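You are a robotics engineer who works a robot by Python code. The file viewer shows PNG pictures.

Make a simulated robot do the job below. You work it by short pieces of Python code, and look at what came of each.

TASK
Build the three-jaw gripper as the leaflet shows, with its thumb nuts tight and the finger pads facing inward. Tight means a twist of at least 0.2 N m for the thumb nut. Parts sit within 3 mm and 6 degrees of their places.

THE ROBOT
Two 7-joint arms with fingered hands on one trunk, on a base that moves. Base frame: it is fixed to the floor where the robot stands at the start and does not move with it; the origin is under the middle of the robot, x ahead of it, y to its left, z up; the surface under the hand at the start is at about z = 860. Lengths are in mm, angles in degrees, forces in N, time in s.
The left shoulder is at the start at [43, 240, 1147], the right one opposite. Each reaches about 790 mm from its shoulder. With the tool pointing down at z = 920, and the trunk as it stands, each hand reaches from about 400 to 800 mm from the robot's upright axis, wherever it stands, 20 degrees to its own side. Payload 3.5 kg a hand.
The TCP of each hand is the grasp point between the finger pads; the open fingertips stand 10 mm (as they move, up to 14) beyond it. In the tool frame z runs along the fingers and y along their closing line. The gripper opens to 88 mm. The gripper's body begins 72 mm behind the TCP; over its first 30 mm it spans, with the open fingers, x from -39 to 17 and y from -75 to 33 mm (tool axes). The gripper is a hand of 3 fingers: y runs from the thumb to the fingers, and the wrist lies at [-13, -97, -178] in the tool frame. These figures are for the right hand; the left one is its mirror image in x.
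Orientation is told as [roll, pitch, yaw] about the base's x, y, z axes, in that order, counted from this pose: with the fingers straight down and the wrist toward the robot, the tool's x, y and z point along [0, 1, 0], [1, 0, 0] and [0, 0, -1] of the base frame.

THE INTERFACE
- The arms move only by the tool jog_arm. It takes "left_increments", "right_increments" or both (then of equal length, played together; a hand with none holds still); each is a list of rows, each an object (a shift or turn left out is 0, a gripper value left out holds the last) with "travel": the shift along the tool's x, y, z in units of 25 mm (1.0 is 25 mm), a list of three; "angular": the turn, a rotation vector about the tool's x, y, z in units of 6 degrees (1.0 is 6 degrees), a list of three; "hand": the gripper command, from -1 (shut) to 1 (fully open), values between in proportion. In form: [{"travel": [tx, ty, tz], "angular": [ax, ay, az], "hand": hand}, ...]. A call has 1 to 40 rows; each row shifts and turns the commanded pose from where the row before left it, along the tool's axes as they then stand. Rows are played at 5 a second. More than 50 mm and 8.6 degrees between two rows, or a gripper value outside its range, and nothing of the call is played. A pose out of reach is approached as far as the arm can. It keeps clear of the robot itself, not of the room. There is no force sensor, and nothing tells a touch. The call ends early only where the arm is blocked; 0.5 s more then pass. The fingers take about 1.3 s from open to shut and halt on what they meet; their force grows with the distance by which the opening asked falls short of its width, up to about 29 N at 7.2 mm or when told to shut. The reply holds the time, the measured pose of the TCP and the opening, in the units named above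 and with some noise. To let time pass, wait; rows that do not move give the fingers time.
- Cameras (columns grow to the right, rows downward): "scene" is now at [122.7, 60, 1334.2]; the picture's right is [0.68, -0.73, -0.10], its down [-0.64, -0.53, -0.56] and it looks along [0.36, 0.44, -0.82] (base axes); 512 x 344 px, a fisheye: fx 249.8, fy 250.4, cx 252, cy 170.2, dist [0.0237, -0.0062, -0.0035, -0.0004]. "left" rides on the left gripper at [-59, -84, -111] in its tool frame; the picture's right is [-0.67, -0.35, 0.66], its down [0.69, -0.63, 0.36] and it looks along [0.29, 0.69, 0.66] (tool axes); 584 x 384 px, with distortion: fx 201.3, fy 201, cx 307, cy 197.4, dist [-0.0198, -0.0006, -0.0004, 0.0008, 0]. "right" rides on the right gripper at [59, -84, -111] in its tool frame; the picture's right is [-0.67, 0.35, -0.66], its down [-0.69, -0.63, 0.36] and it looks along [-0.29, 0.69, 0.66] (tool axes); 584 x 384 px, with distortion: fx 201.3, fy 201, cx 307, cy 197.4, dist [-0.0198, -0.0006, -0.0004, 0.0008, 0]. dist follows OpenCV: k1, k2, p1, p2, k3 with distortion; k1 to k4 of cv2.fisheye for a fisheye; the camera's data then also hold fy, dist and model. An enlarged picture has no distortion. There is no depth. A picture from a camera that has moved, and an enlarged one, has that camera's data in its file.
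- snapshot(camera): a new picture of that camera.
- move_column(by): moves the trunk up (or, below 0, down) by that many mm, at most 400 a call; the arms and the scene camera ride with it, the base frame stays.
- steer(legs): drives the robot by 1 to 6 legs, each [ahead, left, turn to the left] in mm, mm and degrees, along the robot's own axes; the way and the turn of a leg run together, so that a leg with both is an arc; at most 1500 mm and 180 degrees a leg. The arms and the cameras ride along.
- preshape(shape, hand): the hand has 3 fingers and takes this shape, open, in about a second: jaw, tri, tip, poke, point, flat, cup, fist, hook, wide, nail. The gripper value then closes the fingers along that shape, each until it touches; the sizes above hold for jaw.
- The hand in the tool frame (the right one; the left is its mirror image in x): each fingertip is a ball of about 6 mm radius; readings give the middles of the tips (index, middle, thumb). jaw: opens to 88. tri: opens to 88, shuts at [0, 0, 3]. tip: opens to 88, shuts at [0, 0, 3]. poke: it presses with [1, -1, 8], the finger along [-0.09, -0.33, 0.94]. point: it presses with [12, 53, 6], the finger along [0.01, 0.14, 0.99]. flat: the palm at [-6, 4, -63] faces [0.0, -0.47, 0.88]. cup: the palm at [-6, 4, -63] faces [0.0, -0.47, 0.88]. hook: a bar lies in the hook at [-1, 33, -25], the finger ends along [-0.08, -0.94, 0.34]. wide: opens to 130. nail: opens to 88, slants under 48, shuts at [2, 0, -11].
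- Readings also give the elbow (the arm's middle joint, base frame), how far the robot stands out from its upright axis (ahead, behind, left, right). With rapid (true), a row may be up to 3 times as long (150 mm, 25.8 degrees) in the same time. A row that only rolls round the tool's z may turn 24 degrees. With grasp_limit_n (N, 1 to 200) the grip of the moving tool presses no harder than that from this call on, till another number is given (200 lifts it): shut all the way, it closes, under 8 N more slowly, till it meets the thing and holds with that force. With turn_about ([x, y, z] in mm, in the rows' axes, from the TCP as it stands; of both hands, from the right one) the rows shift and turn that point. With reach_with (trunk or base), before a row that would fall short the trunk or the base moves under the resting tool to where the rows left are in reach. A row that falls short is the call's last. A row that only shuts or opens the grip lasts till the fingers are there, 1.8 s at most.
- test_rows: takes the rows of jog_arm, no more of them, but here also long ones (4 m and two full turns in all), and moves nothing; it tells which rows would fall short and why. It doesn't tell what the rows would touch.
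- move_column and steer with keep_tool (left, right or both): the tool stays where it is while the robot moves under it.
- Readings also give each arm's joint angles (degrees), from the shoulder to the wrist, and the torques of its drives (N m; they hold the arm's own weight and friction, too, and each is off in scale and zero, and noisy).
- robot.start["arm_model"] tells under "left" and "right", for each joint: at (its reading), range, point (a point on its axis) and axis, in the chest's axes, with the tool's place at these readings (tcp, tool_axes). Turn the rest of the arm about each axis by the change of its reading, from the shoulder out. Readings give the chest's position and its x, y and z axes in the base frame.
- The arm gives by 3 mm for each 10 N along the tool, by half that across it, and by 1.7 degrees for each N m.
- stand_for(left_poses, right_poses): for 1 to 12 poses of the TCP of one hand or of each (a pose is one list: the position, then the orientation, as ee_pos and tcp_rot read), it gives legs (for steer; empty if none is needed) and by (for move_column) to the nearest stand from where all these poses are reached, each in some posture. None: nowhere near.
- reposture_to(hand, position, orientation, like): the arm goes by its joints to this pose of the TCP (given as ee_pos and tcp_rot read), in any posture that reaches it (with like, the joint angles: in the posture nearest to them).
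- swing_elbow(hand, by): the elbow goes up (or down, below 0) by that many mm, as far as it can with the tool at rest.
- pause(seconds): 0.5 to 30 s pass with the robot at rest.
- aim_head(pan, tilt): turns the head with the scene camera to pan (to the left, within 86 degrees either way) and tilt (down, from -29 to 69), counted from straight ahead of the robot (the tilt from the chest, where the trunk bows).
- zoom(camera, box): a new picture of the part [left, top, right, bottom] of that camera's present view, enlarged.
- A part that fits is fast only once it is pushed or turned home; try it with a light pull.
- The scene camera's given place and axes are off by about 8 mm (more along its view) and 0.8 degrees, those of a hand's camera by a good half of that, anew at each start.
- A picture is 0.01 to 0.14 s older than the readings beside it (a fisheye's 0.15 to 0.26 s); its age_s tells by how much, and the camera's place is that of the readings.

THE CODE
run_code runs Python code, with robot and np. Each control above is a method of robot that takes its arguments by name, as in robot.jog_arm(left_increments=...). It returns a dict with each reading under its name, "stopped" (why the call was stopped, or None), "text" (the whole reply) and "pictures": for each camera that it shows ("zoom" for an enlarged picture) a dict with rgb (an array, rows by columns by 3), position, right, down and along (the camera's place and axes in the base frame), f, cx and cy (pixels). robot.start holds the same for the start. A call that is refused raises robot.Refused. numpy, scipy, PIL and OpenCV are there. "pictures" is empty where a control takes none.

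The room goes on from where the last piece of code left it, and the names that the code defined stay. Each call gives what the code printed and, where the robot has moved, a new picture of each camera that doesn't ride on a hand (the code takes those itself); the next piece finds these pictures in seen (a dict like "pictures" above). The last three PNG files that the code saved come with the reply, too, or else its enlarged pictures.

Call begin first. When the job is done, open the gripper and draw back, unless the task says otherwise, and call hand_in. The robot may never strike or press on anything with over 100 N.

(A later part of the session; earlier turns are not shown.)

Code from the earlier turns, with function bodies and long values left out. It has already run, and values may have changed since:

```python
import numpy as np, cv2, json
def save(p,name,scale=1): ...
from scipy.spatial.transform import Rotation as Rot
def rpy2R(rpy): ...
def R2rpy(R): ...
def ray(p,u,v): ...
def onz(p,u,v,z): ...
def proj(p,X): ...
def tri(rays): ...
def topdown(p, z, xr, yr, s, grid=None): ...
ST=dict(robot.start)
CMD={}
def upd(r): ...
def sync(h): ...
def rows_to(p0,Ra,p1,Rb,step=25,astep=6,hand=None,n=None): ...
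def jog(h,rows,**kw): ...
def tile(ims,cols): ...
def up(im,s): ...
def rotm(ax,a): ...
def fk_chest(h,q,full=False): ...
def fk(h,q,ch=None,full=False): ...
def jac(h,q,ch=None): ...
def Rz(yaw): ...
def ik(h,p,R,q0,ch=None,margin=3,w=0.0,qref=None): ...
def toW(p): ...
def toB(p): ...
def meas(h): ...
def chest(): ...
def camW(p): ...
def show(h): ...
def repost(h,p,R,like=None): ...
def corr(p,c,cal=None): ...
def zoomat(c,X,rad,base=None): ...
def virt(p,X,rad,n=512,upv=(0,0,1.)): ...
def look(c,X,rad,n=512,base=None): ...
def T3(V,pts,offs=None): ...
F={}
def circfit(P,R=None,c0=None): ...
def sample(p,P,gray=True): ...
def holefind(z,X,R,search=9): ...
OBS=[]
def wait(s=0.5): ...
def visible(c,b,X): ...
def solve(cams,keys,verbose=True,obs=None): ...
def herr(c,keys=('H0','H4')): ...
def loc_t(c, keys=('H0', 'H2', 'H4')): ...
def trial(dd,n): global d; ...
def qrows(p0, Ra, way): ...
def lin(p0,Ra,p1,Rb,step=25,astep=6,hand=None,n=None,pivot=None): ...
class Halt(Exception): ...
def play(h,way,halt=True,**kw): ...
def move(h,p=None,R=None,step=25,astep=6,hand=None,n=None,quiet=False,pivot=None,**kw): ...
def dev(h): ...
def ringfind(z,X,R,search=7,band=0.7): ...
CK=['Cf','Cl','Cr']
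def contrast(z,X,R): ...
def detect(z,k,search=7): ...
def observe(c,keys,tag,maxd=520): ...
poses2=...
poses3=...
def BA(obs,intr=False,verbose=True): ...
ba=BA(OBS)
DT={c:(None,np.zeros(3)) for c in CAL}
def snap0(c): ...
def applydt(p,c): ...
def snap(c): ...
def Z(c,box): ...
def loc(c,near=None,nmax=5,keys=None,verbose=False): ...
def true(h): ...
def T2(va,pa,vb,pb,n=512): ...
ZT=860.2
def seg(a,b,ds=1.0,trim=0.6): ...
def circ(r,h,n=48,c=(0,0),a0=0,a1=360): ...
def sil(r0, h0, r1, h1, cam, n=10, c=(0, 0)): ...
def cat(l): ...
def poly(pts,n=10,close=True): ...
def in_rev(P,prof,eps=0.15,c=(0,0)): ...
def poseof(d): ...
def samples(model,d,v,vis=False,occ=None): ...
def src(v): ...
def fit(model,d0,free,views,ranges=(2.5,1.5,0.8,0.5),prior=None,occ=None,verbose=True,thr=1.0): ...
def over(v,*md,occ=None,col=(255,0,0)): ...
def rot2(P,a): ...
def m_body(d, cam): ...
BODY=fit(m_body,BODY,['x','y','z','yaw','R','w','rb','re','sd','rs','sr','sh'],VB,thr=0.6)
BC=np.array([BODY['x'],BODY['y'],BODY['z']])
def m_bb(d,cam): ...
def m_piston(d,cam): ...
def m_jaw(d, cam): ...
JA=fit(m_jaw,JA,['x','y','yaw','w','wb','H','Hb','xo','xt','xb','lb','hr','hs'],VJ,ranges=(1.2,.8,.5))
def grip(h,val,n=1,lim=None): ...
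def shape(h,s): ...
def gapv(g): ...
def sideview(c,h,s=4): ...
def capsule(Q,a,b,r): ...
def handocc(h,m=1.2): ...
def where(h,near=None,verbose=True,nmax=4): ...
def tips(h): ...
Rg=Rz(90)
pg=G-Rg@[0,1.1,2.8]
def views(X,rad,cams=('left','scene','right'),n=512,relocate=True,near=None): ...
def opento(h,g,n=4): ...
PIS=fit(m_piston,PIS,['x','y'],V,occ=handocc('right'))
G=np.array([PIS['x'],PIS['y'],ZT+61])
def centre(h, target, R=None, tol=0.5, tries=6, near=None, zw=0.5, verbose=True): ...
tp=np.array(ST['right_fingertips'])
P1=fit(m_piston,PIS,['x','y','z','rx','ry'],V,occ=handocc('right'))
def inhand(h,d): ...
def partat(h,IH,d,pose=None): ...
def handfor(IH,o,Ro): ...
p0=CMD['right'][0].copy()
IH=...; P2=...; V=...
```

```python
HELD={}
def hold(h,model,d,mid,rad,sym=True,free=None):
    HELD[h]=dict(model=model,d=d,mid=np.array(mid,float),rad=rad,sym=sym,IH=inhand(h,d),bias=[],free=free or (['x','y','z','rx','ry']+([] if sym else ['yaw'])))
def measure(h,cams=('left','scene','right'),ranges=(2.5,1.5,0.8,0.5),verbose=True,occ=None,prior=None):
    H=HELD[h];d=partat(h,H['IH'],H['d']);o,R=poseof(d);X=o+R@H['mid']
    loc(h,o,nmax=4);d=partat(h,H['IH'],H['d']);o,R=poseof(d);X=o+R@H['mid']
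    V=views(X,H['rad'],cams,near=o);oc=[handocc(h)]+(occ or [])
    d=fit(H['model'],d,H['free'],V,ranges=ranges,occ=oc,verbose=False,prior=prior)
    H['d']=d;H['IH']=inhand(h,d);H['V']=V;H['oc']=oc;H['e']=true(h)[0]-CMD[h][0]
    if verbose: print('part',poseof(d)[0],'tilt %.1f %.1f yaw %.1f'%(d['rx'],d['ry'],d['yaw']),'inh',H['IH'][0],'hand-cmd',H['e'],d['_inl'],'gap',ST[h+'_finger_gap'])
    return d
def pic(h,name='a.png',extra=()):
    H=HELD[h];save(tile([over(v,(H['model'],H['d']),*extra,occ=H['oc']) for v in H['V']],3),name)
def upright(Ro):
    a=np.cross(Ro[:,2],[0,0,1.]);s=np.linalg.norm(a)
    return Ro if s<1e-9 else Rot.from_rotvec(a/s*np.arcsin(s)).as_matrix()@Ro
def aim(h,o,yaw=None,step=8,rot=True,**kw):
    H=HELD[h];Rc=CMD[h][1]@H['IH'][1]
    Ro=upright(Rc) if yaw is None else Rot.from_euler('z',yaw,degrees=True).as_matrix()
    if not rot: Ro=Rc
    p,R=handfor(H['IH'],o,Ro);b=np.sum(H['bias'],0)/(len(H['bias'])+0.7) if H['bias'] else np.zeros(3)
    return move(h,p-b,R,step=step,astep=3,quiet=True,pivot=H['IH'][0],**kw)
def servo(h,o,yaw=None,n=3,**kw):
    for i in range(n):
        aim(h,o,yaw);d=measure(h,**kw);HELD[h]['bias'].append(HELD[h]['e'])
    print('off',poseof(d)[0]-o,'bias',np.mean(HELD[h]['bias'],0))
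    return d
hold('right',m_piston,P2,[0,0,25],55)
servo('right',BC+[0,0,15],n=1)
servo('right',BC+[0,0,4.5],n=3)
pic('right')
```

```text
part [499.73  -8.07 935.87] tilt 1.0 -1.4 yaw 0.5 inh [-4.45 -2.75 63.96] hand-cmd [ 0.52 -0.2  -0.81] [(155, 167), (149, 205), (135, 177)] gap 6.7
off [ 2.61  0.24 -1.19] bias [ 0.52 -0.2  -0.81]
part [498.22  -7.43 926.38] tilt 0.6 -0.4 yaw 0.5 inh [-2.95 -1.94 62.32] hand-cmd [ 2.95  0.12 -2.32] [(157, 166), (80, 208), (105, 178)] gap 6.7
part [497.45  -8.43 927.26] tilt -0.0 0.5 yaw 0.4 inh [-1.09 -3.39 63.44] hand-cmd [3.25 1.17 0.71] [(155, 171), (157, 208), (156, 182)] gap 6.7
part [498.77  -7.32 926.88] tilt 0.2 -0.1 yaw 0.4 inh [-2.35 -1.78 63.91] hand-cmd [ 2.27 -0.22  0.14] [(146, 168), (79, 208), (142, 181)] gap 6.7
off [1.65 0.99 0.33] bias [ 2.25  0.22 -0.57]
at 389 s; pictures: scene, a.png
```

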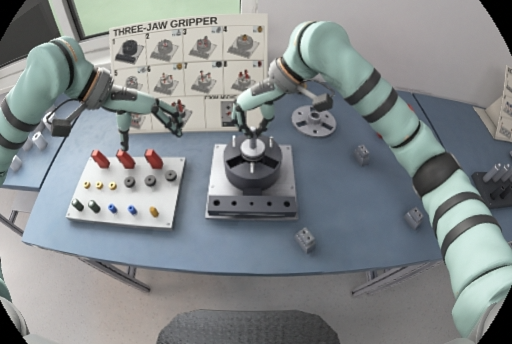

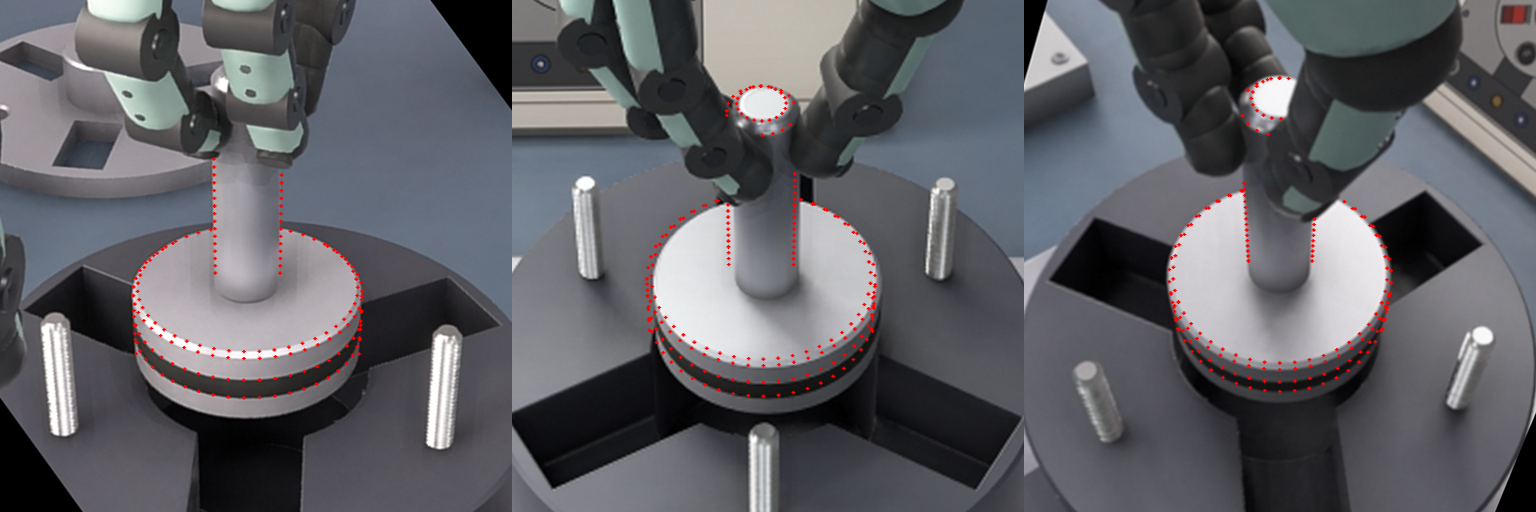

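```python
_measure=measure
def measure(h,**kw):
    wait(0.5);return _measure(h,**kw)
_where=where
def where(h,near=None,verbose=True,nmax=4):
    wait(0.5);return _where(h,near,verbose,nmax)
measure('right');measure('right')
HELD['right']['bias']=[HELD['right']['e']]
servo('right',BC+[0,0,4.5],n=3)
for c in ['left','scene','right']: loc(c,BC,verbose=True)
pic('right')
```

```text
part [498.58  -7.29 926.92] tilt -0.1 0.1 yaw 0.5 inh [-2.16 -1.78 63.92] hand-cmd [ 2.26 -0.19  0.18] [(141, 168), (179, 207), (152, 181)] gap 6.7
part [498.68  -7.33 926.98] tilt -0.3 -0.0 yaw 0.5 inh [-2.31 -1.99 63.86] hand-cmd [ 2.21 -0.01  0.19] [(145, 168), (176, 207), (145, 179)] gap 6.7
part [498.17  -9.21 926.98] tilt -0.2 -0.1 yaw 0.5 inh [-4.51 -2.98 62.55] hand-cmd [ 0.11  0.4  -0.8 ] [(155, 165), (163, 202), (143, 177)] gap 6.7
part [497.35  -7.89 926.17] tilt 0.4 0.9 yaw 0.5 inh [-1.06 -1.45 63.61] hand-cmd [ 4.32 -0.74  0.47] [(112, 166), (128, 209), (115, 178)] gap 6.7
part [498.34  -9.02 926.97] tilt -0.7 -0.7 yaw 0.5 inh [-2.86 -2.85 63.64] hand-cmd [1.55 0.69 0.43] [(157, 167), (178, 206), (151, 181)] gap 6.7
off [ 1.22 -0.71  0.42] bias [2.05 0.08 0.07]
loc left [ 0.59  0.22 -0.54] ['H2', 'Pl', 'Pr', 'Plb', 'H0'] res [0.02 0.04 0.12 0.03 0.03]
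loc scene [-0.1   0.14  0.03] ['H2', 'Pl', 'Pr', 'Plb', 'Prb'] res [0.06 0.1  0.05 0.07 0.15]
loc right [ 0.79 -0.28  0.1 ] ['H2', 'Pl', 'Pr', 'H0', 'H4'] res [0.03 0.14 0.01 0.04 0.06]
at 394 s; pictures: scene, a.png
```

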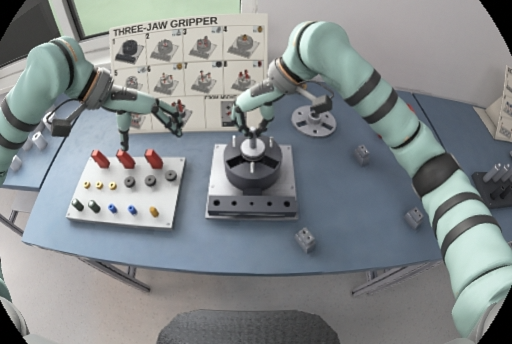

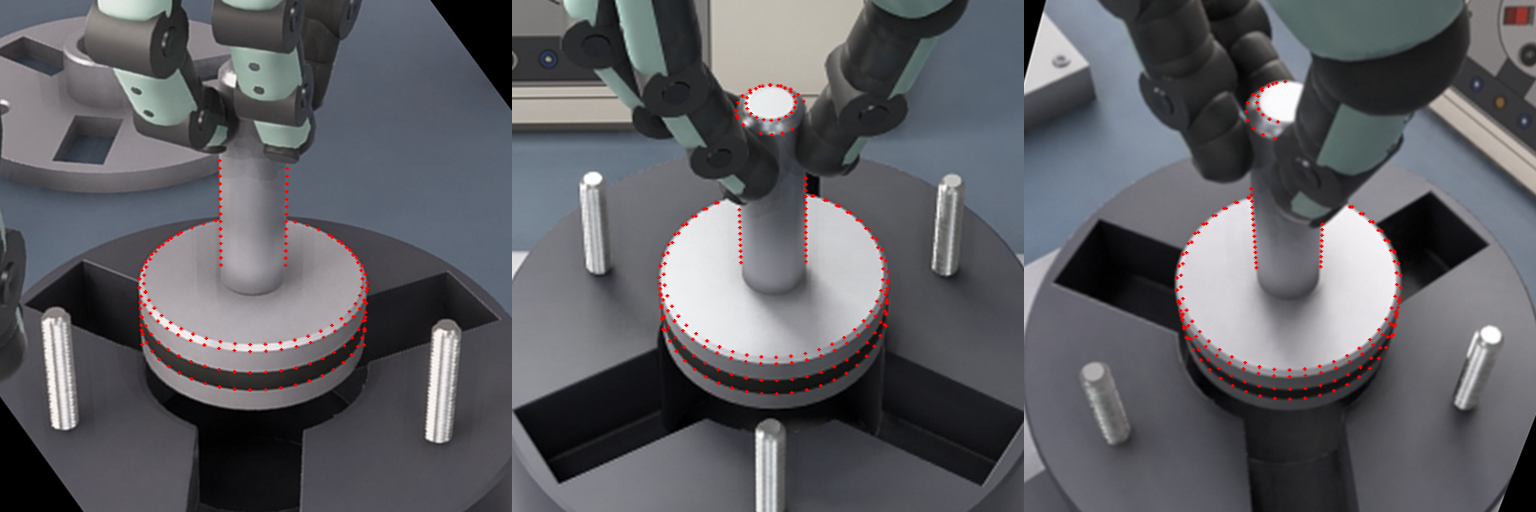

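```python
p0,Rq=CMD['right'];p0=p0.copy()
for i in range(6):
    Rn=Rq if i<3 else Rq@Rot.from_euler('z',0.4*(i%2*2-1),degrees=True).as_matrix()
    move('right',p0+[0,0,2+(i%2)],Rn,quiet=True);wait()
    b=snap0('right');p,R=meas('right');raw=b['raw']
    M=np.stack([raw['right'],raw['down'],raw['along']],1)
    print('cam in tool',R.T@(raw['position']-p),Rot.from_matrix(R.T@M).as_euler('xyz',degrees=True),'dev',dev('right'))
    d=_measure('right',verbose=True);print('   dt',DT['right'][1])
save(np.zeros((8,8,3),np.uint8),'a.png')
```

```text
cam in tool [  61.07  -83.93 -111.84] [ 28.77  41.11 152.43] dev [ 1.69 -1.38 -0.42 -0.15  0.29  0.25]
part [498.48 -10.21 928.6 ] tilt -0.6 -0.5 yaw 0.5 inh [-1.47 -0.38 63.32] hand-cmd [ 3.04 -2.94 -0.25] [(154, 168), (184, 210), (141, 180)] gap 6.7
   dt [ 1.35 -1.56  0.17]
cam in tool [  58.6   -86.21 -111.9 ] [ 28.87  41.01 152.55] dev [-0.97  0.43 -0.22 -0.15  0.29  0.25]
part [497.76  -9.49 929.45] tilt -0.6 -0.4 yaw 0.5 inh [-3.52 -2.54 63.41] hand-cmd [ 0.3  -0.06 -0.33] [(153, 166), (172, 205), (149, 180)] gap 6.7
   dt [ 1.27 -0.5  -0.11]
cam in tool [  58.56  -86.12 -111.9 ] [ 28.87  41.   152.55] dev [-0.77  0.21  0.78 -0.15  0.29  0.25]
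part [498.14  -9.75 929.45] tilt -0.6 -0.5 yaw 0.5 inh [-3.69 -2.54 63.37] hand-cmd [ 0.47 -0.34  0.62] [(160, 166), (179, 205), (142, 180)] gap 6.7
   dt [ 1.23 -0.55 -0.16]
cam in tool [  59.72  -85.93 -111.84] [ 28.87  40.81 152.47] dev [ 0.78  0.39 -0.02 -0.16  0.19  0.04]
part [498.85  -8.08 929.2 ] tilt 0.2 -0.6 yaw -0.1 inh [-2.38 -1.49 64.02] hand-cmd [2.41 0.33 0.04] [(160, 166), (173, 206), (149, 181)] gap 6.1
   dt [ 1.63 -0.06  0.06]
cam in tool [  59.35  -84.73 -112.26] [ 29.03  41.   152.56] dev [ 0.29 -1.06 -0.52 -0.24  0.39 -0.25]
part [497.82  -9.73 928.48] tilt -0.7 -0.4 yaw 0.4 inh [-2.56 -0.43 62.82] hand-cmd [ 1.42 -2.3  -0.87] [(160, 166), (168, 209), (128, 177)] gap 7.2
   dt [ 1.12 -1.24 -0.35]
cam in tool [  60.42  -85.45 -112.04] [ 29.01  40.85 152.51] dev [ 0.53 -0.38 -0.42  0.14 -0.22  0.04]
part [497.45  -9.66 929.49] tilt -0.5 -0.6 yaw -0.1 inh [-0.74 -1.75 63.34] hand-cmd [ 2.22 -1.32 -0.32] [(160, 168), (176, 209), (142, 184)] gap 7.2
   dt [ 1.69 -0.94  0.1 ]
at 400 s; pictures: scene, a.png
```

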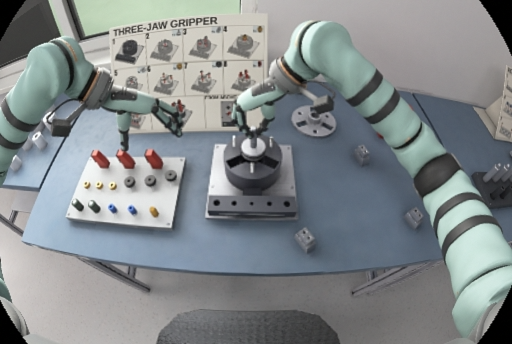

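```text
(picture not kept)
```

```python
MOUNT={}
for h,tg,PS in [('right','R2',poses2),('left','L2',poses3)]:
    T=[];Q=[];T2_=[];TT_=[]
    for i,P in enumerate(PS):
        oo=[o for o in OBS if o['tag']==(tg,i)]
        if not oo: continue
        raw=oo[0]['p']['raw'];R=rpy2R(P[3:]);M=np.stack([raw['right'],raw['down'],raw['along']],1)
        dv=ba[2][(h,tg,i)]
        T.append(R.T@(raw['position']-P[:3]));Q.append(Rot.from_matrix(R.T@M));T2_.append(R.T@(raw['position']-oo[0]['tcp']))
        TT_.append((raw['position'],dv,R,np.array(P[:3]),oo[0]['tcp']))
    Qm=Rot.concatenate(Q).mean();T=np.array(T);T2_=np.array(T2_)
    print(h,'vs cmd',T.mean(0),T.std(0),'vs read',T2_.mean(0),T2_.std(0),Qm.as_euler('xyz',degrees=True),np.degrees((Rot.concatenate(Q)*Qm.inv()).as_rotvec()).std(0))
    MOUNT[h]=(T.mean(0),Qm.as_matrix())
    for pos,dv,R,P,tcp in TT_: print('  ',P,'cam-cmd',pos-R@T.mean(0)-P,'true-cmd',pos+dv[:3]-R@T.mean(0)-P,'read-cmd',tcp-P)
```

```text
right vs cmd [  58.16  -85.56 -111.89] [1.14 1.62 1.11] vs read [  58.54  -85.45 -111.43] [0.95 1.21 0.82] [ 28.87  40.96 152.42] [0.12 0.1  0.14]
   [ 480 -160 1040] cam-cmd [0.04 0.97 1.91] true-cmd [0.08 0.81 2.14] read-cmd [0.82 0.91 2.4 ]
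   [ 560 -180 1000] cam-cmd [-0.67 -1.45  1.51] true-cmd [-0.72 -0.66  0.89] read-cmd [-1.92  0.07  0.5 ]
   [ 620 -200  980] cam-cmd [ 2.15 -1.42 -0.99] true-cmd [ 1.39 -1.93 -1.42] read-cmd [-0.44 -1.66 -1.4 ]
   [ 540 -130 1020] cam-cmd [1.16 2.45 0.71] true-cmd [0.89 1.13 0.87] read-cmd [2.1  0.84 1.2 ]
   [ 460  -90 1020] cam-cmd [ 0.12 -0.08  1.37] true-cmd [-0.16  0.12  1.3 ] read-cmd [ 0.23 -0.59  0.4 ]
   [ 500  -60 1020] cam-cmd [-1.53 -2.79  0.2 ] true-cmd [-0.47 -1.59 -0.56] read-cmd [-0.03 -1.16  1.  ]
   [ 440 -100 1020] cam-cmd [-1.01 -0.59  1.31] true-cmd [-0.76 -0.42  1.31] read-cmd [-0.53 -0.96  1.6 ]
   [ 470  -40 1020] cam-cmd [-0.74  1.59 -1.05] true-cmd [-1.06  0.18 -0.77] read-cmd [-0.82  1.76  0.7 ]
   [ 500  -10 1010] cam-cmd [ 1.79  0.25 -2.19] true-cmd [ 2.04  0.17 -1.35] read-cmd [ 0.52 -0.95 -1.4 ]
   [ 490  -10 1010] cam-cmd [ 0.6   0.15 -0.39] true-cmd [ 0.37  0.32 -0.39] read-cmd [-0.77 -0.53 -0.1 ]
   [ 490  -10 1010] cam-cmd [ 0.06  0.17 -1.09] true-cmd [ 0.63 -0.24 -0.85] read-cmd [-0.28 -0.2  -0.4 ]
   [ 490  -10 1010] cam-cmd [-0.82 -0.34  0.41] true-cmd [ 0.37 -0.16 -0.28] read-cmd [0.05 0.97 0.  ]
   [ 490  -10 1010] cam-cmd [-2.69  0.31 -0.69] true-cmd [-1.17 -0.42 -0.63] read-cmd [-0.18  0.96  0.2 ]
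   [ 430   60 1020] cam-cmd [ 0.91 -1.38 -0.59] true-cmd [ 1.26 -0.18 -0.42] read-cmd [ 1.82 -1.45 -0.1 ]
   [ 400  -60 1000] cam-cmd [-1.15 -2.72  0.72] true-cmd [-0.22 -2.48  0.82] read-cmd [ 0.06 -0.85  2.3 ]
   [ 400 -140  980] cam-cmd [-2.16 -1.42 -0.81] true-cmd [-1.79 -1.91 -0.72] read-cmd [-0.98 -0.64 -0.2 ]
left vs cmd [ -58.39  -83.63 -110.68] [1.29 0.75 1.16] vs read [ -58.07  -83.66 -110.66] [1.   0.92 1.05] [  28.91  -41.   -152.5 ] [0.11 0.14 0.13]
   [ 480  280 1040] cam-cmd [ 0.88 -1.45 -1.18] true-cmd [ 1.24 -0.58 -1.26] read-cmd [-0.12 -0.03 -2.7 ]
   [ 500  360 1030] cam-cmd [ 0.53 -0.41 -0.38] true-cmd [ 0.19  0.14 -0.78] read-cmd [-0.75  0.46 -1.2 ]
   [ 450  250 1030] cam-cmd [ 1.85  1.61 -0.88] true-cmd [ 1.71  1.72 -0.6 ] read-cmd [ 0.19  1.25 -0.9 ]
   [ 480  160 1040] cam-cmd [-0.31  0.93 -1.88] true-cmd [-0.54  0.83 -0.83] read-cmd [0.43 0.68 0.2 ]
   [ 460   90 1030] cam-cmd [ 0.63 -0.07 -0.58] true-cmd [ 0.62  0.02 -1.06] read-cmd [ 0.05  1.49 -1.4 ]
   [ 500   60 1030] cam-cmd [-1.09 -2.43  0.99] true-cmd [-1.32 -2.31  1.3 ] read-cmd [-1.76 -2.75  0.6 ]
   [ 440  100 1030] cam-cmd [0.01 0.32 0.9 ] true-cmd [ 0.4  -0.16  1.57] read-cmd [-0.46  1.21  2.  ]
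   [ 470   40 1030] cam-cmd [-2.04 -0.2  -0.24] true-cmd [-1.66 -0.23  0.71] read-cmd [-2.98 -0.59  1.1 ]
   [ 500    0 1010] cam-cmd [ 0.11 -0.66  0.32] true-cmd [-0.03 -0.49  0.47] read-cmd [ 0.24 -0.22  0.7 ]
   [ 490    0 1010] cam-cmd [-0.07 -1.99 -1.18] true-cmd [-0.54 -1.33 -0.27] read-cmd [ 0.33 -0.88 -0.4 ]
   [ 490    0 1010] cam-cmd [0.76 0.29 0.02] true-cmd [ 0.12 -0.36 -0.01] read-cmd [-0.46 -1.62 -1.3 ]
   [ 490    0 1010] cam-cmd [ 1.07  0.36 -0.78] true-cmd [ 0.67  0.31 -0.05] read-cmd [-0.35 -0.45 -0.7 ]
   [ 490    0 1010] cam-cmd [1.8  0.3  1.22] true-cmd [ 1.7  -0.49  0.12] read-cmd [-0.53 -0.37  0.6 ]
   [ 430  -60 1020] cam-cmd [ 1.34 -0.55 -1.18] true-cmd [ 0.45 -0.73 -0.92] read-cmd [ 0.73 -1.86 -0.3 ]
   [ 400   60 1010] cam-cmd [1.34 0.6  2.09] true-cmd [0.27 0.24 1.38] read-cmd [1.26 0.28 0.7 ]
   [ 400  160 1020] cam-cmd [-0.82 -0.15  1.66] true-cmd [-0.02 -0.11  1.09] read-cmd [-1.   -0.82  1.4 ]
at 400 s; pictures: none, as the robot has not moved
```

```python
MOUNT['right']=(np.array([58.7,-85.0,-111.5]),MOUNT['right'][1]);MOUNT['left']=(np.array([-58.6,-83.8,-110.8]),MOUNT['left'][1])
def true(h):
    b=snap(h);raw=b['raw'];U,_,V_=np.linalg.svd(np.stack([raw['right'],raw['down'],raw['along']],1));R=U@V_@MOUNT[h][1].T
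    return raw['position']+(DT[h][1] if b.get('loc') else 0)-R@MOUNT[h][0],R
wait();loc('right',BC);H=HELD['right'];H['IH']=inhand('right',H['d'])
p0,Rq=CMD['right'];p0=p0.copy()
for i in range(7):
    move('right',p0+[0,0,[1,2,1,0,-1,-2,-2.5][i]],Rq,quiet=True)
    d=measure('right')
save(np.zeros((8,8,3),np.uint8),'a.png')
```

```text
part [497.39  -8.84 930.96] tilt 0.1 -1.0 yaw -0.2 inh [-3.12 -0.62 64.  ] hand-cmd [-0.18 -1.78  0.73] [(158, 167), (174, 203), (134, 173)] gap 6.9
part [498.06  -8.82 930.85] tilt 0.2 -1.4 yaw -0.2 inh [-3.75 -0.58 64.13] hand-cmd [-0.22 -1.79 -0.27] [(155, 167), (181, 207), (133, 175)] gap 6.1
part [497.24  -7.97 929.7 ] tilt 0.3 -1.3 yaw -0.2 inh [-3.71 -0.6  63.96] hand-cmd [-0.78 -0.85 -0.58] [(143, 167), (177, 206), (138, 176)] gap 6.2
part [497.83  -8.39 929.75] tilt 0.3 -1.5 yaw -0.2 inh [-3.72 -0.57 63.95] hand-cmd [-0.28 -1.34  0.45] [(149, 167), (174, 207), (142, 175)] gap 6.2
part [498.59  -9.17 928.52] tilt 0.2 -1.4 yaw -0.2 inh [-3.74 -0.57 64.  ] hand-cmd [ 0.36 -2.19  0.27] [(155, 167), (187, 207), (121, 175)] gap 6.2
part [498.88  -9.43 927.53] tilt 0.2 -1.4 yaw -0.1 inh [-3.63 -0.83 63.94] hand-cmd [ 1.   -2.11  0.24] [(154, 167), (183, 205), (145, 176)] gap 6.2
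part [498.94  -9.37 927.54] tilt 0.2 -1.4 yaw -0.1 inh [-3.66 -0.75 63.96] hand-cmd [ 1.01 -2.13  0.77] [(155, 167), (181, 206), (151, 176)] gap 6.2
at 407 s; pictures: scene, a.png
```

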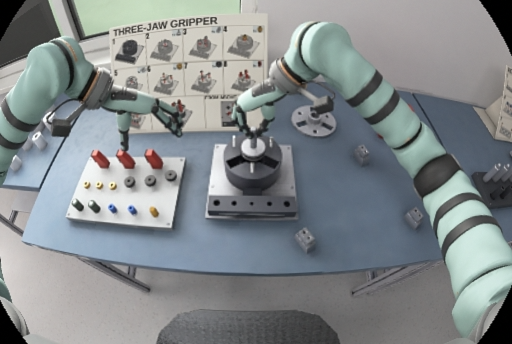

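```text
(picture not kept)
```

```python
for rep in range(2):
    move('right',p0+[0,0,20],Rq,quiet=True)
    for z in [16,13,10,8,6,4,2,0]:
        move('right',p0+[0,0,z],Rq,quiet=True)
        p,R=where('right',BC,False);print(z,p-CMD['right'][0],ST['right_joint angles'],ST['chest position'])
save(np.zeros((8,8,3),np.uint8),'a.png')
```

```text
16 [-0.63 -1.26  1.31] [70.6, 32.4, -35.4, 94.2, 115.7, -101.6, 6.0] [-92.0, 211.0, 1148.8]
13 [-0.15 -1.07  1.31] [70.3, 32.2, -35.5, 94.0, 115.3, -101.4, 5.7] [-92.0, 211.0, 1148.8]
10 [ 0.12 -1.32  0.2 ] [69.8, 32.1, -35.5, 94.0, 114.8, -101.1, 5.3] [-92.1, 211.0, 1148.8]
8 [ 0.57 -0.5   0.08] [69.6, 31.9, -35.6, 93.9, 114.5, -100.9, 5.0] [-92.1, 211.0, 1148.8]
6 [-0.12 -1.5  -0.03] [69.3, 32.0, -35.6, 94.2, 114.3, -100.8, 4.9] [-92.1, 211.0, 1148.8]
4 [ 0.19 -1.88 -0.01] [69.0, 32.0, -35.6, 94.2, 114.1, -100.7, 4.7] [-92.1, 211.0, 1148.8]
2 [ 0.37 -1.22 -0.09] [68.8, 31.8, -35.7, 94.1, 113.8, -100.5, 4.5] [-92.1, 211.0, 1148.8]
0 [ 0.76 -1.32 -0.04] [68.6, 31.7, -35.7, 94.0, 113.6, -100.4, 4.2] [-92.1, 211.0, 1148.8]
16 [-0.38 -0.69  0.37] [70.7, 32.5, -35.8, 94.2, 115.6, -101.0, 5.8] [-92.0, 211.0, 1148.8]
13 [ 0.09 -1.02 -1.24] [69.9, 31.8, -35.0, 94.1, 115.0, -101.8, 5.8] [-91.8, 212.4, 1148.3]
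10 [ 1.33 -1.53 -0.49] [69.7, 31.7, -35.0, 93.8, 114.7, -101.7, 5.3] [-91.8, 212.3, 1148.3]
8 [ 0.63 -1.62 -0.23] [69.4, 31.7, -35.0, 94.0, 114.5, -101.6, 5.3] [-91.8, 212.4, 1148.3]
6 [ 0.93 -0.83 -0.36] [69.2, 31.5, -35.1, 93.9, 114.2, -101.4, 5.0] [-91.8, 212.4, 1148.3]
4 [-0.3  -1.46 -0.46] [68.8, 31.6, -35.2, 94.3, 114.0, -101.3, 5.0] [-91.8, 212.3, 1148.3]
2 [-0.12 -1.62 -0.34] [68.6, 31.6, -35.2, 94.3, 113.8, -101.1, 4.8] [-91.8, 212.3, 1148.3]
0 [ 0.5  -1.4  -0.87] [68.3, 31.4, -35.2, 94.1, 113.4, -101.0, 4.4] [-91.8, 212.4, 1148.3]
at 425 s; pictures: scene, a.png
```

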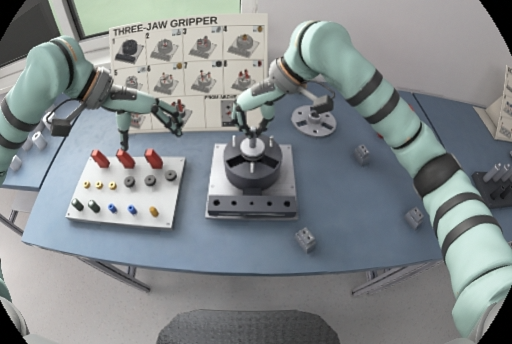

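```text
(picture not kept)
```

```python
def descend(h,zs,lag=1.8,verbose=True,**kw):
    # straight down; zs are the wanted heights of the part's origin; stops when the part lags
    H=HELD[h]
    if 'z0' not in H or H.get('zcmd') is None or abs(H['zcmd']-CMD[h][0][2])>1e-6:
        b=np.mean(H['bias'],0)[2] if H['bias'] else 0
        H['z0']=(CMD[h][0]+CMD[h][1]@H['IH'][0])[2]+b-CMD[h][0][2]
    for z in zs:
        p=CMD[h][0].copy();p[2]=z-H['z0'];move(h,p,step=2.5,quiet=True);H['zcmd']=CMD[h][0][2]
        if verbose: print('z',z,end=' ')
        d=measure(h,verbose=verbose,**kw)
        if d['z']-z>lag: print('LAG',round(d['z']-z,1));return False
    return True
def m_piston2(d,cam):
    return m_piston(d,cam)
def bodyocc(Q):
    o,R=poseof(BODY);return m_body(BODY,np.array([0,0,500.]))[1]((Q-o)@R)
measure('right');H['bias']=[np.array([0.35,-1.35,-0.25])]*4
servo('right',BC+[0,0,6],n=2)
aim('right',BC+[0,0,3]);measure('right')
descend('right',[923,921,919,916,912],occ=[bodyocc])
pic('right')
```

```text
part [498.83  -7.6  928.05] tilt 1.2 -1.3 yaw -0.1 inh [-3.85  0.38 64.49] hand-cmd [ 0.51 -1.44 -0.73] [(157, 169), (183, 201), (136, 174)] gap 5.0
part [496.66  -8.7  928.02] tilt -0.7 0.1 yaw -0.1 inh [-3.46 -0.45 64.01] hand-cmd [ 0.05 -0.89 -0.72] [(137, 167), (182, 206), (158, 177)] gap 6.3
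part [497.37  -8.87 927.29] tilt -0.4 -0.1 yaw -0.1 inh [-3.73 -0.65 63.9 ] hand-cmd [ 0.46 -1.39 -1.16] [(146, 167), (177, 207), (126, 175)] gap 6.3
off [ 0.25 -0.56 -0.77] bias [ 0.32 -1.28 -0.48]
part [497.21  -9.08 924.81] tilt -0.2 -0.3 yaw 0.0 inh [-3.88 -1.02 63.83] hand-cmd [ 0.41 -1.63 -0.69] [(153, 167), (183, 207), (153, 177)] gap 6.4
z 923 part [498.28  -8.96 922.84] tilt -0.1 -0.1 yaw -0.2 inh [-3.78 -0.69 64.14] hand-cmd [ 1.34 -1.8  -0.36] [(158, 167), (183, 206), (141, 175)] gap 6.4
z 921 part [497.74  -8.07 920.87] tilt 0.1 -0.3 yaw -0.1 inh [-4.06 -0.81 64.07] hand-cmd [ 0.46 -0.75 -0.41] [(150, 167), (178, 206), (142, 174)] gap 6.2
z 919 part [497.13  -9.06 918.72] tilt 0.4 -0.3 yaw -0.1 inh [-4.11 -0.5  64.31] hand-cmd [-0.18 -2.06 -0.32] [(155, 166), (178, 206), (142, 172)] gap 6.2
z 916 part [497.13  -7.92 916.75] tilt 0.6 -0.2 yaw -0.1 inh [-3.89 -0.19 64.26] hand-cmd [-0.01 -1.24  0.66] [(154, 165), (175, 203), (135, 173)] gap 5.4
z 912 part [496.6   -7.75 912.08] tilt 0.3 -0.2 yaw -0.0 inh [-3.83 -0.52 64.17] hand-cmd [-0.51 -0.86 -0.1 ] [(134, 147), (167, 190), (132, 161)] gap 5.4
at 434 s; pictures: scene, a.png
```

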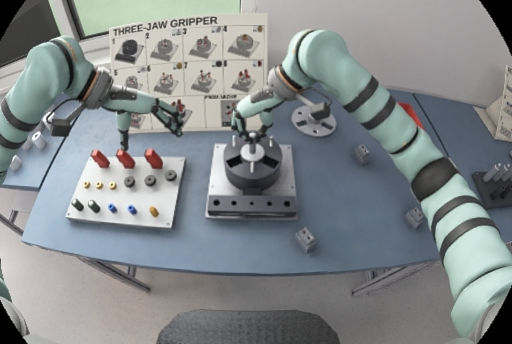

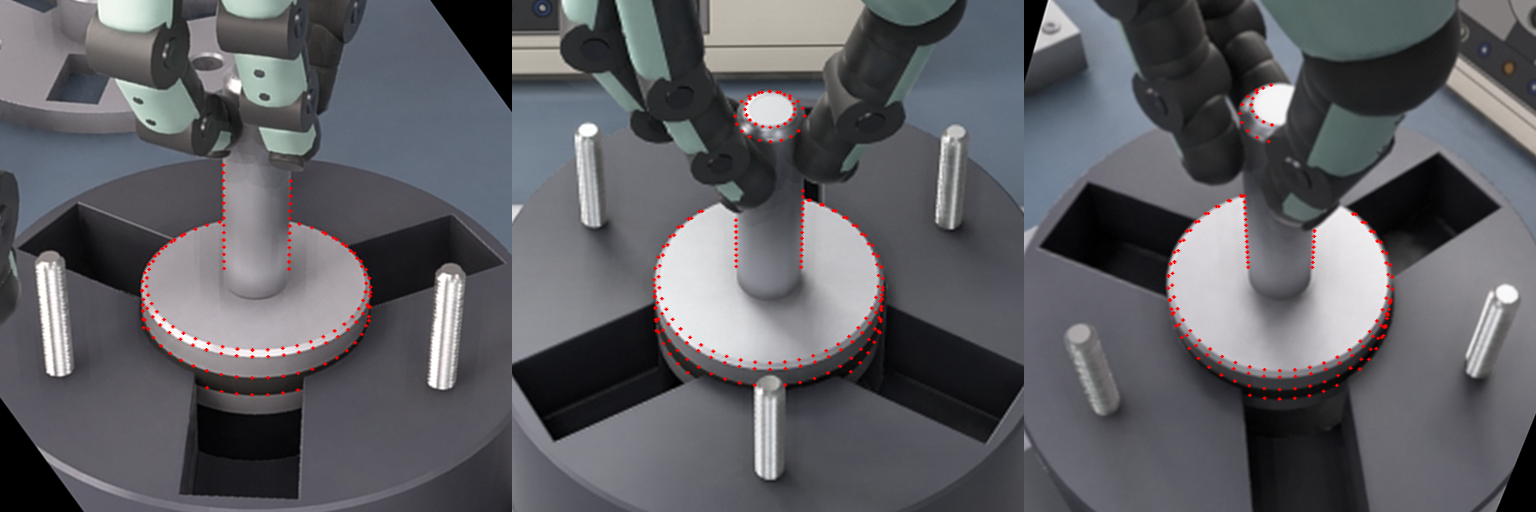

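```python
descend('right',[906,901,897,892,886,881,878.5,877,875.5],occ=[bodyocc])
pic('right');print(tips('right'))
```

```text
z 906 part [497.37  -8.28 906.54] tilt 0.6 -0.2 yaw -0.1 inh [-3.84 -0.2  64.19] hand-cmd [ 0.25 -1.63  0.37] [(116, 128), (159, 178), (111, 143)] gap 5.4
z 901 part [497.49  -8.46 900.92] tilt 0.4 0.4 yaw 0.0 inh [-3.07 -0.47 64.04] hand-cmd [ 1.24 -1.66 -0.37] [(97, 101), (141, 162), (103, 126)] gap 5.4
z 897 part [497.17  -7.99 896.94] tilt 0.4 0.6 yaw -0.1 inh [-3.14 -0.32 64.14] hand-cmd [ 0.68 -1.26 -0.26] [(86, 91), (128, 148), (85, 114)] gap 5.4
z 892 part [497.24  -7.99 891.39] tilt 0.2 0.2 yaw -0.1 inh [-3.43 -0.5  64.25] hand-cmd [ 0.45 -1.27 -0.7 ] [(74, 81), (117, 133), (83, 102)] gap 5.4
z 886 part [497.15  -9.02 885.99] tilt -0.5 0.1 yaw -0.1 inh [-3.81 -1.18 64.11] hand-cmd [-0.1  -1.45 -0.24] [(61, 71), (106, 119), (60, 91)] gap 6.4
z 881 part [497.16  -8.39 882.33] tilt 0.5 1.2 yaw -0.0 inh [-2.28 -0.17 63.94] hand-cmd [ 1.49 -1.93  0.93] [(62, 66), (103, 112), (76, 90)] gap 5.6
z 878.5 part [496.79  -8.28 879.6 ] tilt 0.2 0.1 yaw -0.2 inh [-3.56 -0.35 64.19] hand-cmd [-0.37 -1.64  0.94] [(44, 49), (90, 102), (60, 78)] gap 5.6
z 877 part [496.95  -8.01 878.19] tilt -0.1 0.3 yaw -0.1 inh [-3.43 -1.   63.6 ] hand-cmd [ 0.12 -0.84  0.46] [(42, 46), (89, 100), (56, 75)] gap 5.9
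z 875.5 part [496.97  -8.06 878.1 ] tilt -0.2 0.3 yaw -0.0 inh [-3.35 -0.95 63.31] hand-cmd [ 0.16 -0.95  1.57] [(44, 46), (87, 102), (64, 74)] gap 5.9
LAG 2.6
[[485.79  -4.01 938.29]
 [500.82   1.78 939.35]
 [493.39 -18.77 939.08]]
at 445 s; pictures: scene, a.png
```

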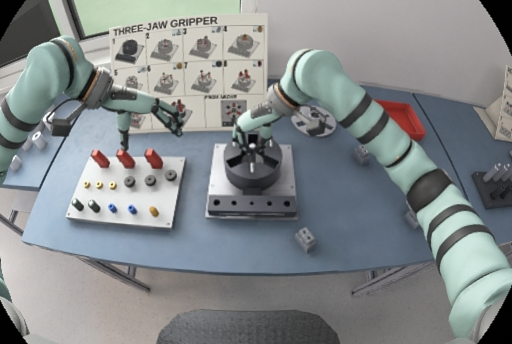

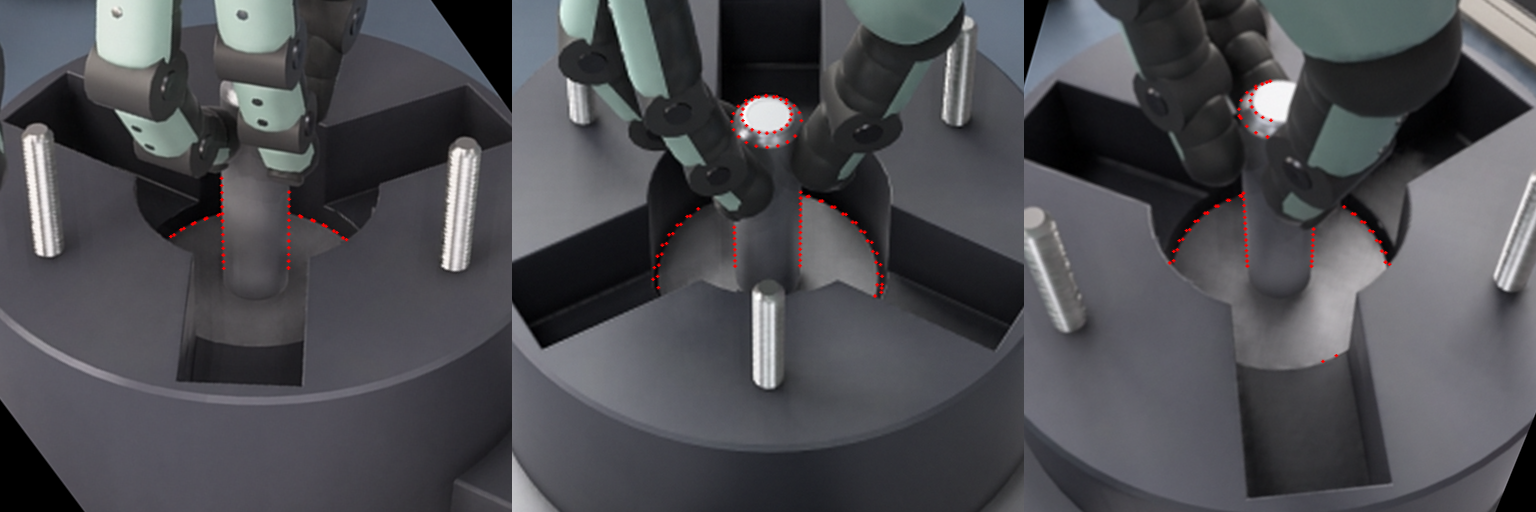

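```python
def up_(h,dz,step=12): return move(h,CMD[h][0]+[0,0,dz],step=step,quiet=True)
up_('right',1.5)
opento('right',24);wait()
up_('right',70)
move('right',[500,-260,1000],Rz(50),step=30);wait()
PISF=fit(m_piston,HELD['right']['d'],['x','y','z','rx','ry'],views(BC,50,near=BC),occ=bodyocc)
S=snap('scene')
def m_jaw_at(u,v):
    return onz(S,u,v,ZT+36)
VJB=views(onz(S,363,153,880),36,('scene','right'));
move('right',[440,-330,1000],Rz(50),step=30);wait()
VJC=views(onz(S,416,216,880),36,('scene','right'));
save(tile([v['rgb'] for v in VJB+VJC],4),'a.png')
```

```text
right pos [ 497.9 -263.2 1000.3] rot [-0.1  0.2 49.9] gap 24.4 q [44, 66, -15, 108, 114, -94, 18] t 452.5
{'x': 497.19, 'y': -8.16, 'z': 878.18, 'rx': -0.15, 'ry': 0.06} inliers [(99, 107), (120, 136), (62, 92)]
right pos [ 437.2 -329.6  999.1] rot [-0.1  0.  49.9] gap 24.4 q [22, 75, 4, 115, 122, -91, 9] t 454.1
at 455 s; pictures: scene
```

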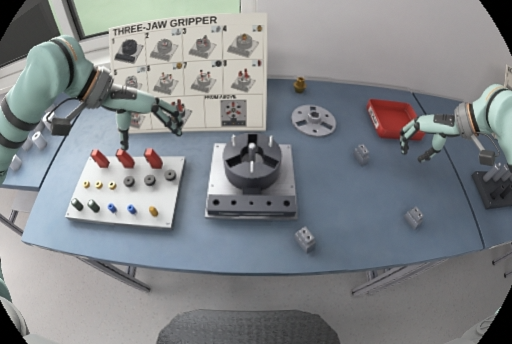

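```python
save(tile([v['rgb'] for v in VJB+VJC],2),'a.png')
```

```text
at 455 s; pictures: a.png
```

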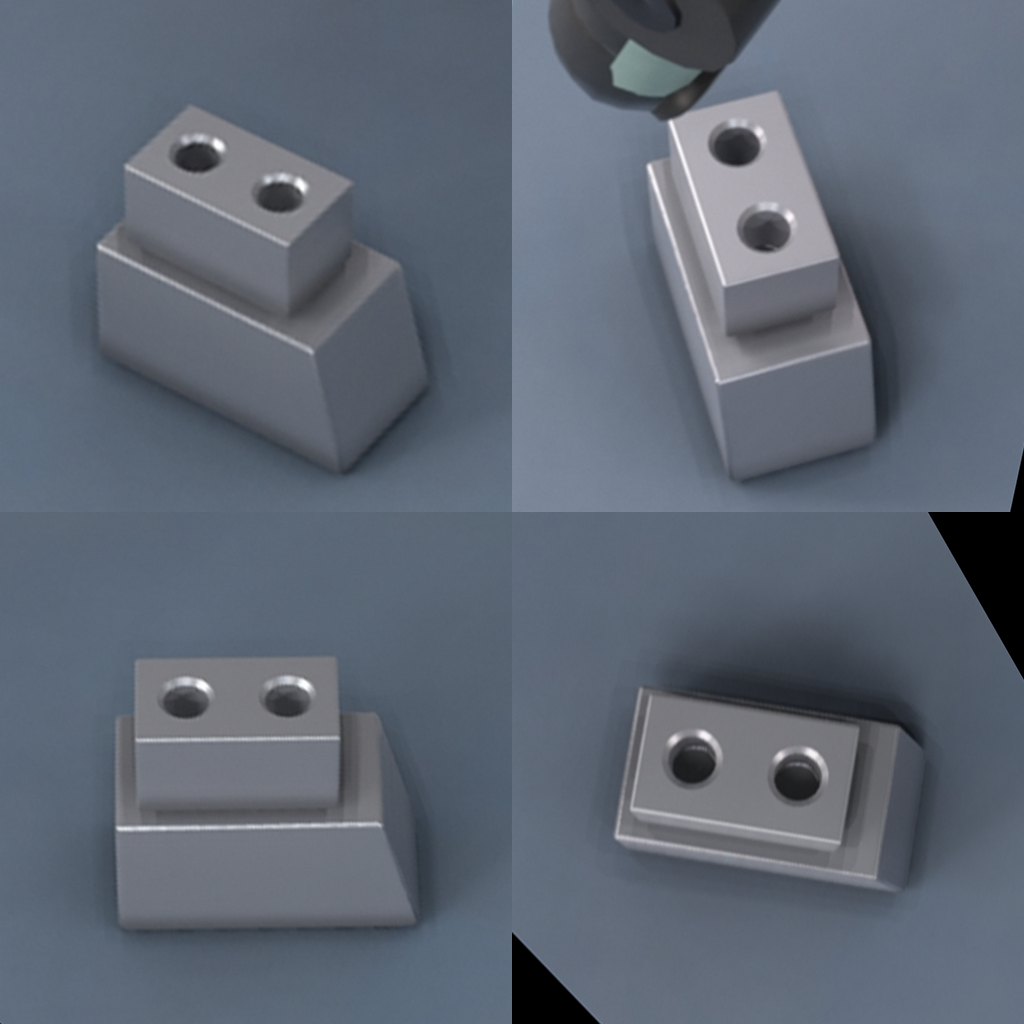

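```python
def jaw_init(v,p_out,p_in):
    a=onz(v,*p_out,ZT+36);b=onz(v,*p_in,ZT+36);d=dict(JA);d.update(x=(a[0]+b[0])/2,y=(a[1]+b[1])/2,yaw=np.degrees(np.arctan2(*(a-b)[[1,0]])));return d
JB=fit(m_jaw,jaw_init(VJB[0],(197,153),(281,192)),['x','y','yaw'],VJB)
JC=fit(m_jaw,jaw_init(VJC[0],(186,697-512),(288,696-512)),['x','y','yaw'],VJC)
print(JA['x'],JA['y'],JA['yaw'])
def track(h,poses,q0=None):
    q=np.array(ST[h+'_joint angles'] if q0 is None else q0,float);out=[]
    for p,R in poses:
        q,e=ik(h,np.array(p,float),R,q,w=0.02);out.append((np.round(q).astype(int).tolist(),round(e,1)))
    return out
def test(h,poses):
    p,R=CMD[h];rows=[]
    for p1,R1 in poses:
        rows+=rows_to(p,R,p1,R1,step=400,astep=40);p,R=np.array(p1,float),R1
    return robot.test_rows(**{h+'_increments':rows})['text']
for y in [-40,-20,0,30,60,90,120,150]:
    print(y,test('right',[([450,-200,1000],Rz(50)),([497,-8,1000],Rz(y)),([497,-8,935],Rz(y))])[:300])
print('JA',test('right',[([400,-200,1000],Rz(50)),([JA['x'],JA['y'],1000],Rz(121)),([JA['x'],JA['y'],893],Rz(121))]))
print('JB',test('right',[([450,-250,1000],Rz(50)),([JB['x'],JB['y'],1000],Rz(JB['yaw']+90)),([JB['x'],JB['y'],893],Rz(JB['yaw']+90))]))
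print('JC',test('right',[([450,-250,1000],Rz(50)),([JC['x'],JC['y'],1000],Rz(JC['yaw']-90)),([JC['x'],JC['y'],893],Rz(JC['yaw']-90))]))
save(np.zeros((8,8,3),np.uint8),'a.png')
```

```text
{'x': 537.11, 'y': -283.39, 'yaw': 18.01} inliers [(143, 183), (142, 193)]
{'x': 356.82, 'y': -374.41, 'yaw': 28.71} inliers [(171, 195), (156, 202)]
324.87393489977154 -109.00976246140654 31.37893788845218
-40 every row is in reach
right fingertips at the last pose, as now bent (base frame): [[365.0, 409.0, 932.0], [362.0, 396.0, 932.0], [328.0, 412.0, 933.0]]
-20 every row is in reach
right fingertips at the last pose, as now bent (base frame): [[363.0, 415.0, 932.0], [365.0, 401.0, 932.0], [327.0, 405.0, 933.0]]
0 every row is in reach
right fingertips at the last pose, as now bent (base frame): [[359.0, 421.0, 932.0], [365.0, 408.0, 932.0], [329.0, 399.0, 933.0]]
30 every row is in reach
right fingertips at the last pose, as now bent (base frame): [[351.0, 426.0, 932.0], [362.0, 418.0, 932.0], [335.0, 391.0, 933.0]]
60 every row is in reach
right fingertips at the last pose, as now bent (base frame): [[341.0, 426.0, 932.0], [355.0, 424.0, 932.0], [344.0, 388.0, 933.0]]
90 every row is in reach
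right fingertips at the last pose, as now bent (base frame): [[332.0, 420.0, 932.0], [345.0, 426.0, 932.0], [354.0, 390.0, 933.0]]
120 every row is in reach
right fingertips at the last pose, as now bent (base frame): [[327.0, 411.0, 932.0], [335.0, 423.0, 932.0], [362.0, 396.0, 933.0]]
150 every row is in reach
right fingertips at the last pose, as now bent (base frame): [[328.0, 402.0, 932.0], [329.0, 415.0, 932.0], [365.0, 405.0, 933.0]]
JA every row is in reach
right fingertips at the last pose, as now bent (base frame): [[214.0, 247.0, 890.0], [222.0, 258.0, 890.0], [249.0, 232.0, 891.0]]
JB every row is in reach
right fingertips at the last pose, as now bent (base frame): [[482.0, 183.0, 890.0], [492.0, 193.0, 890.0], [512.0, 161.0, 891.0]]
JC every row is in reach
right fingertips at the last pose, as now bent (base frame): [[393.0, 11.0, 890.0], [385.0, -1.0, 890.0], [359.0, 27.0, 891.0]]
at 455 s; pictures: scene, a.png
```

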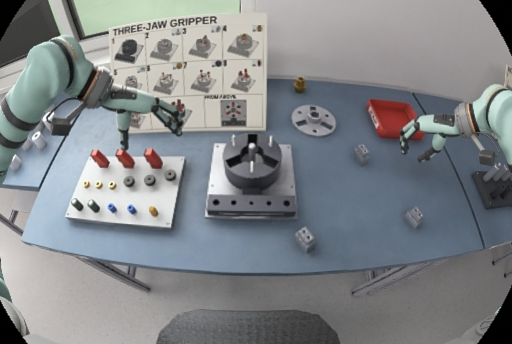

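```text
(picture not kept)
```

```python
S=snap('scene');Xc=onz(S,300,87,880);print(Xc)
move('right',[620,-240,985],Rz(35),step=30);wait();loc('right',verbose=True)
CC=(F['Cf']+F['Cl']+F['Cr'])/3;print(CC,[np.linalg.norm(F[k]-CC) for k in CK],[np.degrees(np.arctan2(*(F[k]-CC)[[1,0]])) for k in CK])
VC=views(Xc,40)+views(CC+[0,0,5],72)
save(tile([v['rgb'] for v in VC],3),'a.png')
```

```text
[ 805.33 -158.9   880.  ]
right pos [ 619.7 -241.5  986.2] rot [ 0.3  0.2 35.3] gap 24.4 q [61, 51, -26, 83, 97, -91, 22] t 456.6
loc right [-0.85 -0.43  0.32] ['Cf', 'Prb', 'Cr', 'Cl'] res [0.03 0.14 0.11 0.06]
[ 667.59 -181.38  868.23] [np.float64(46.09901370494183), np.float64(46.089975824747285), np.float64(46.10777873890584)] [np.float64(173.61587392710325), np.float64(53.63493972287393), np.float64(-66.36486739144777)]
at 457 s; pictures: scene, a.png
```

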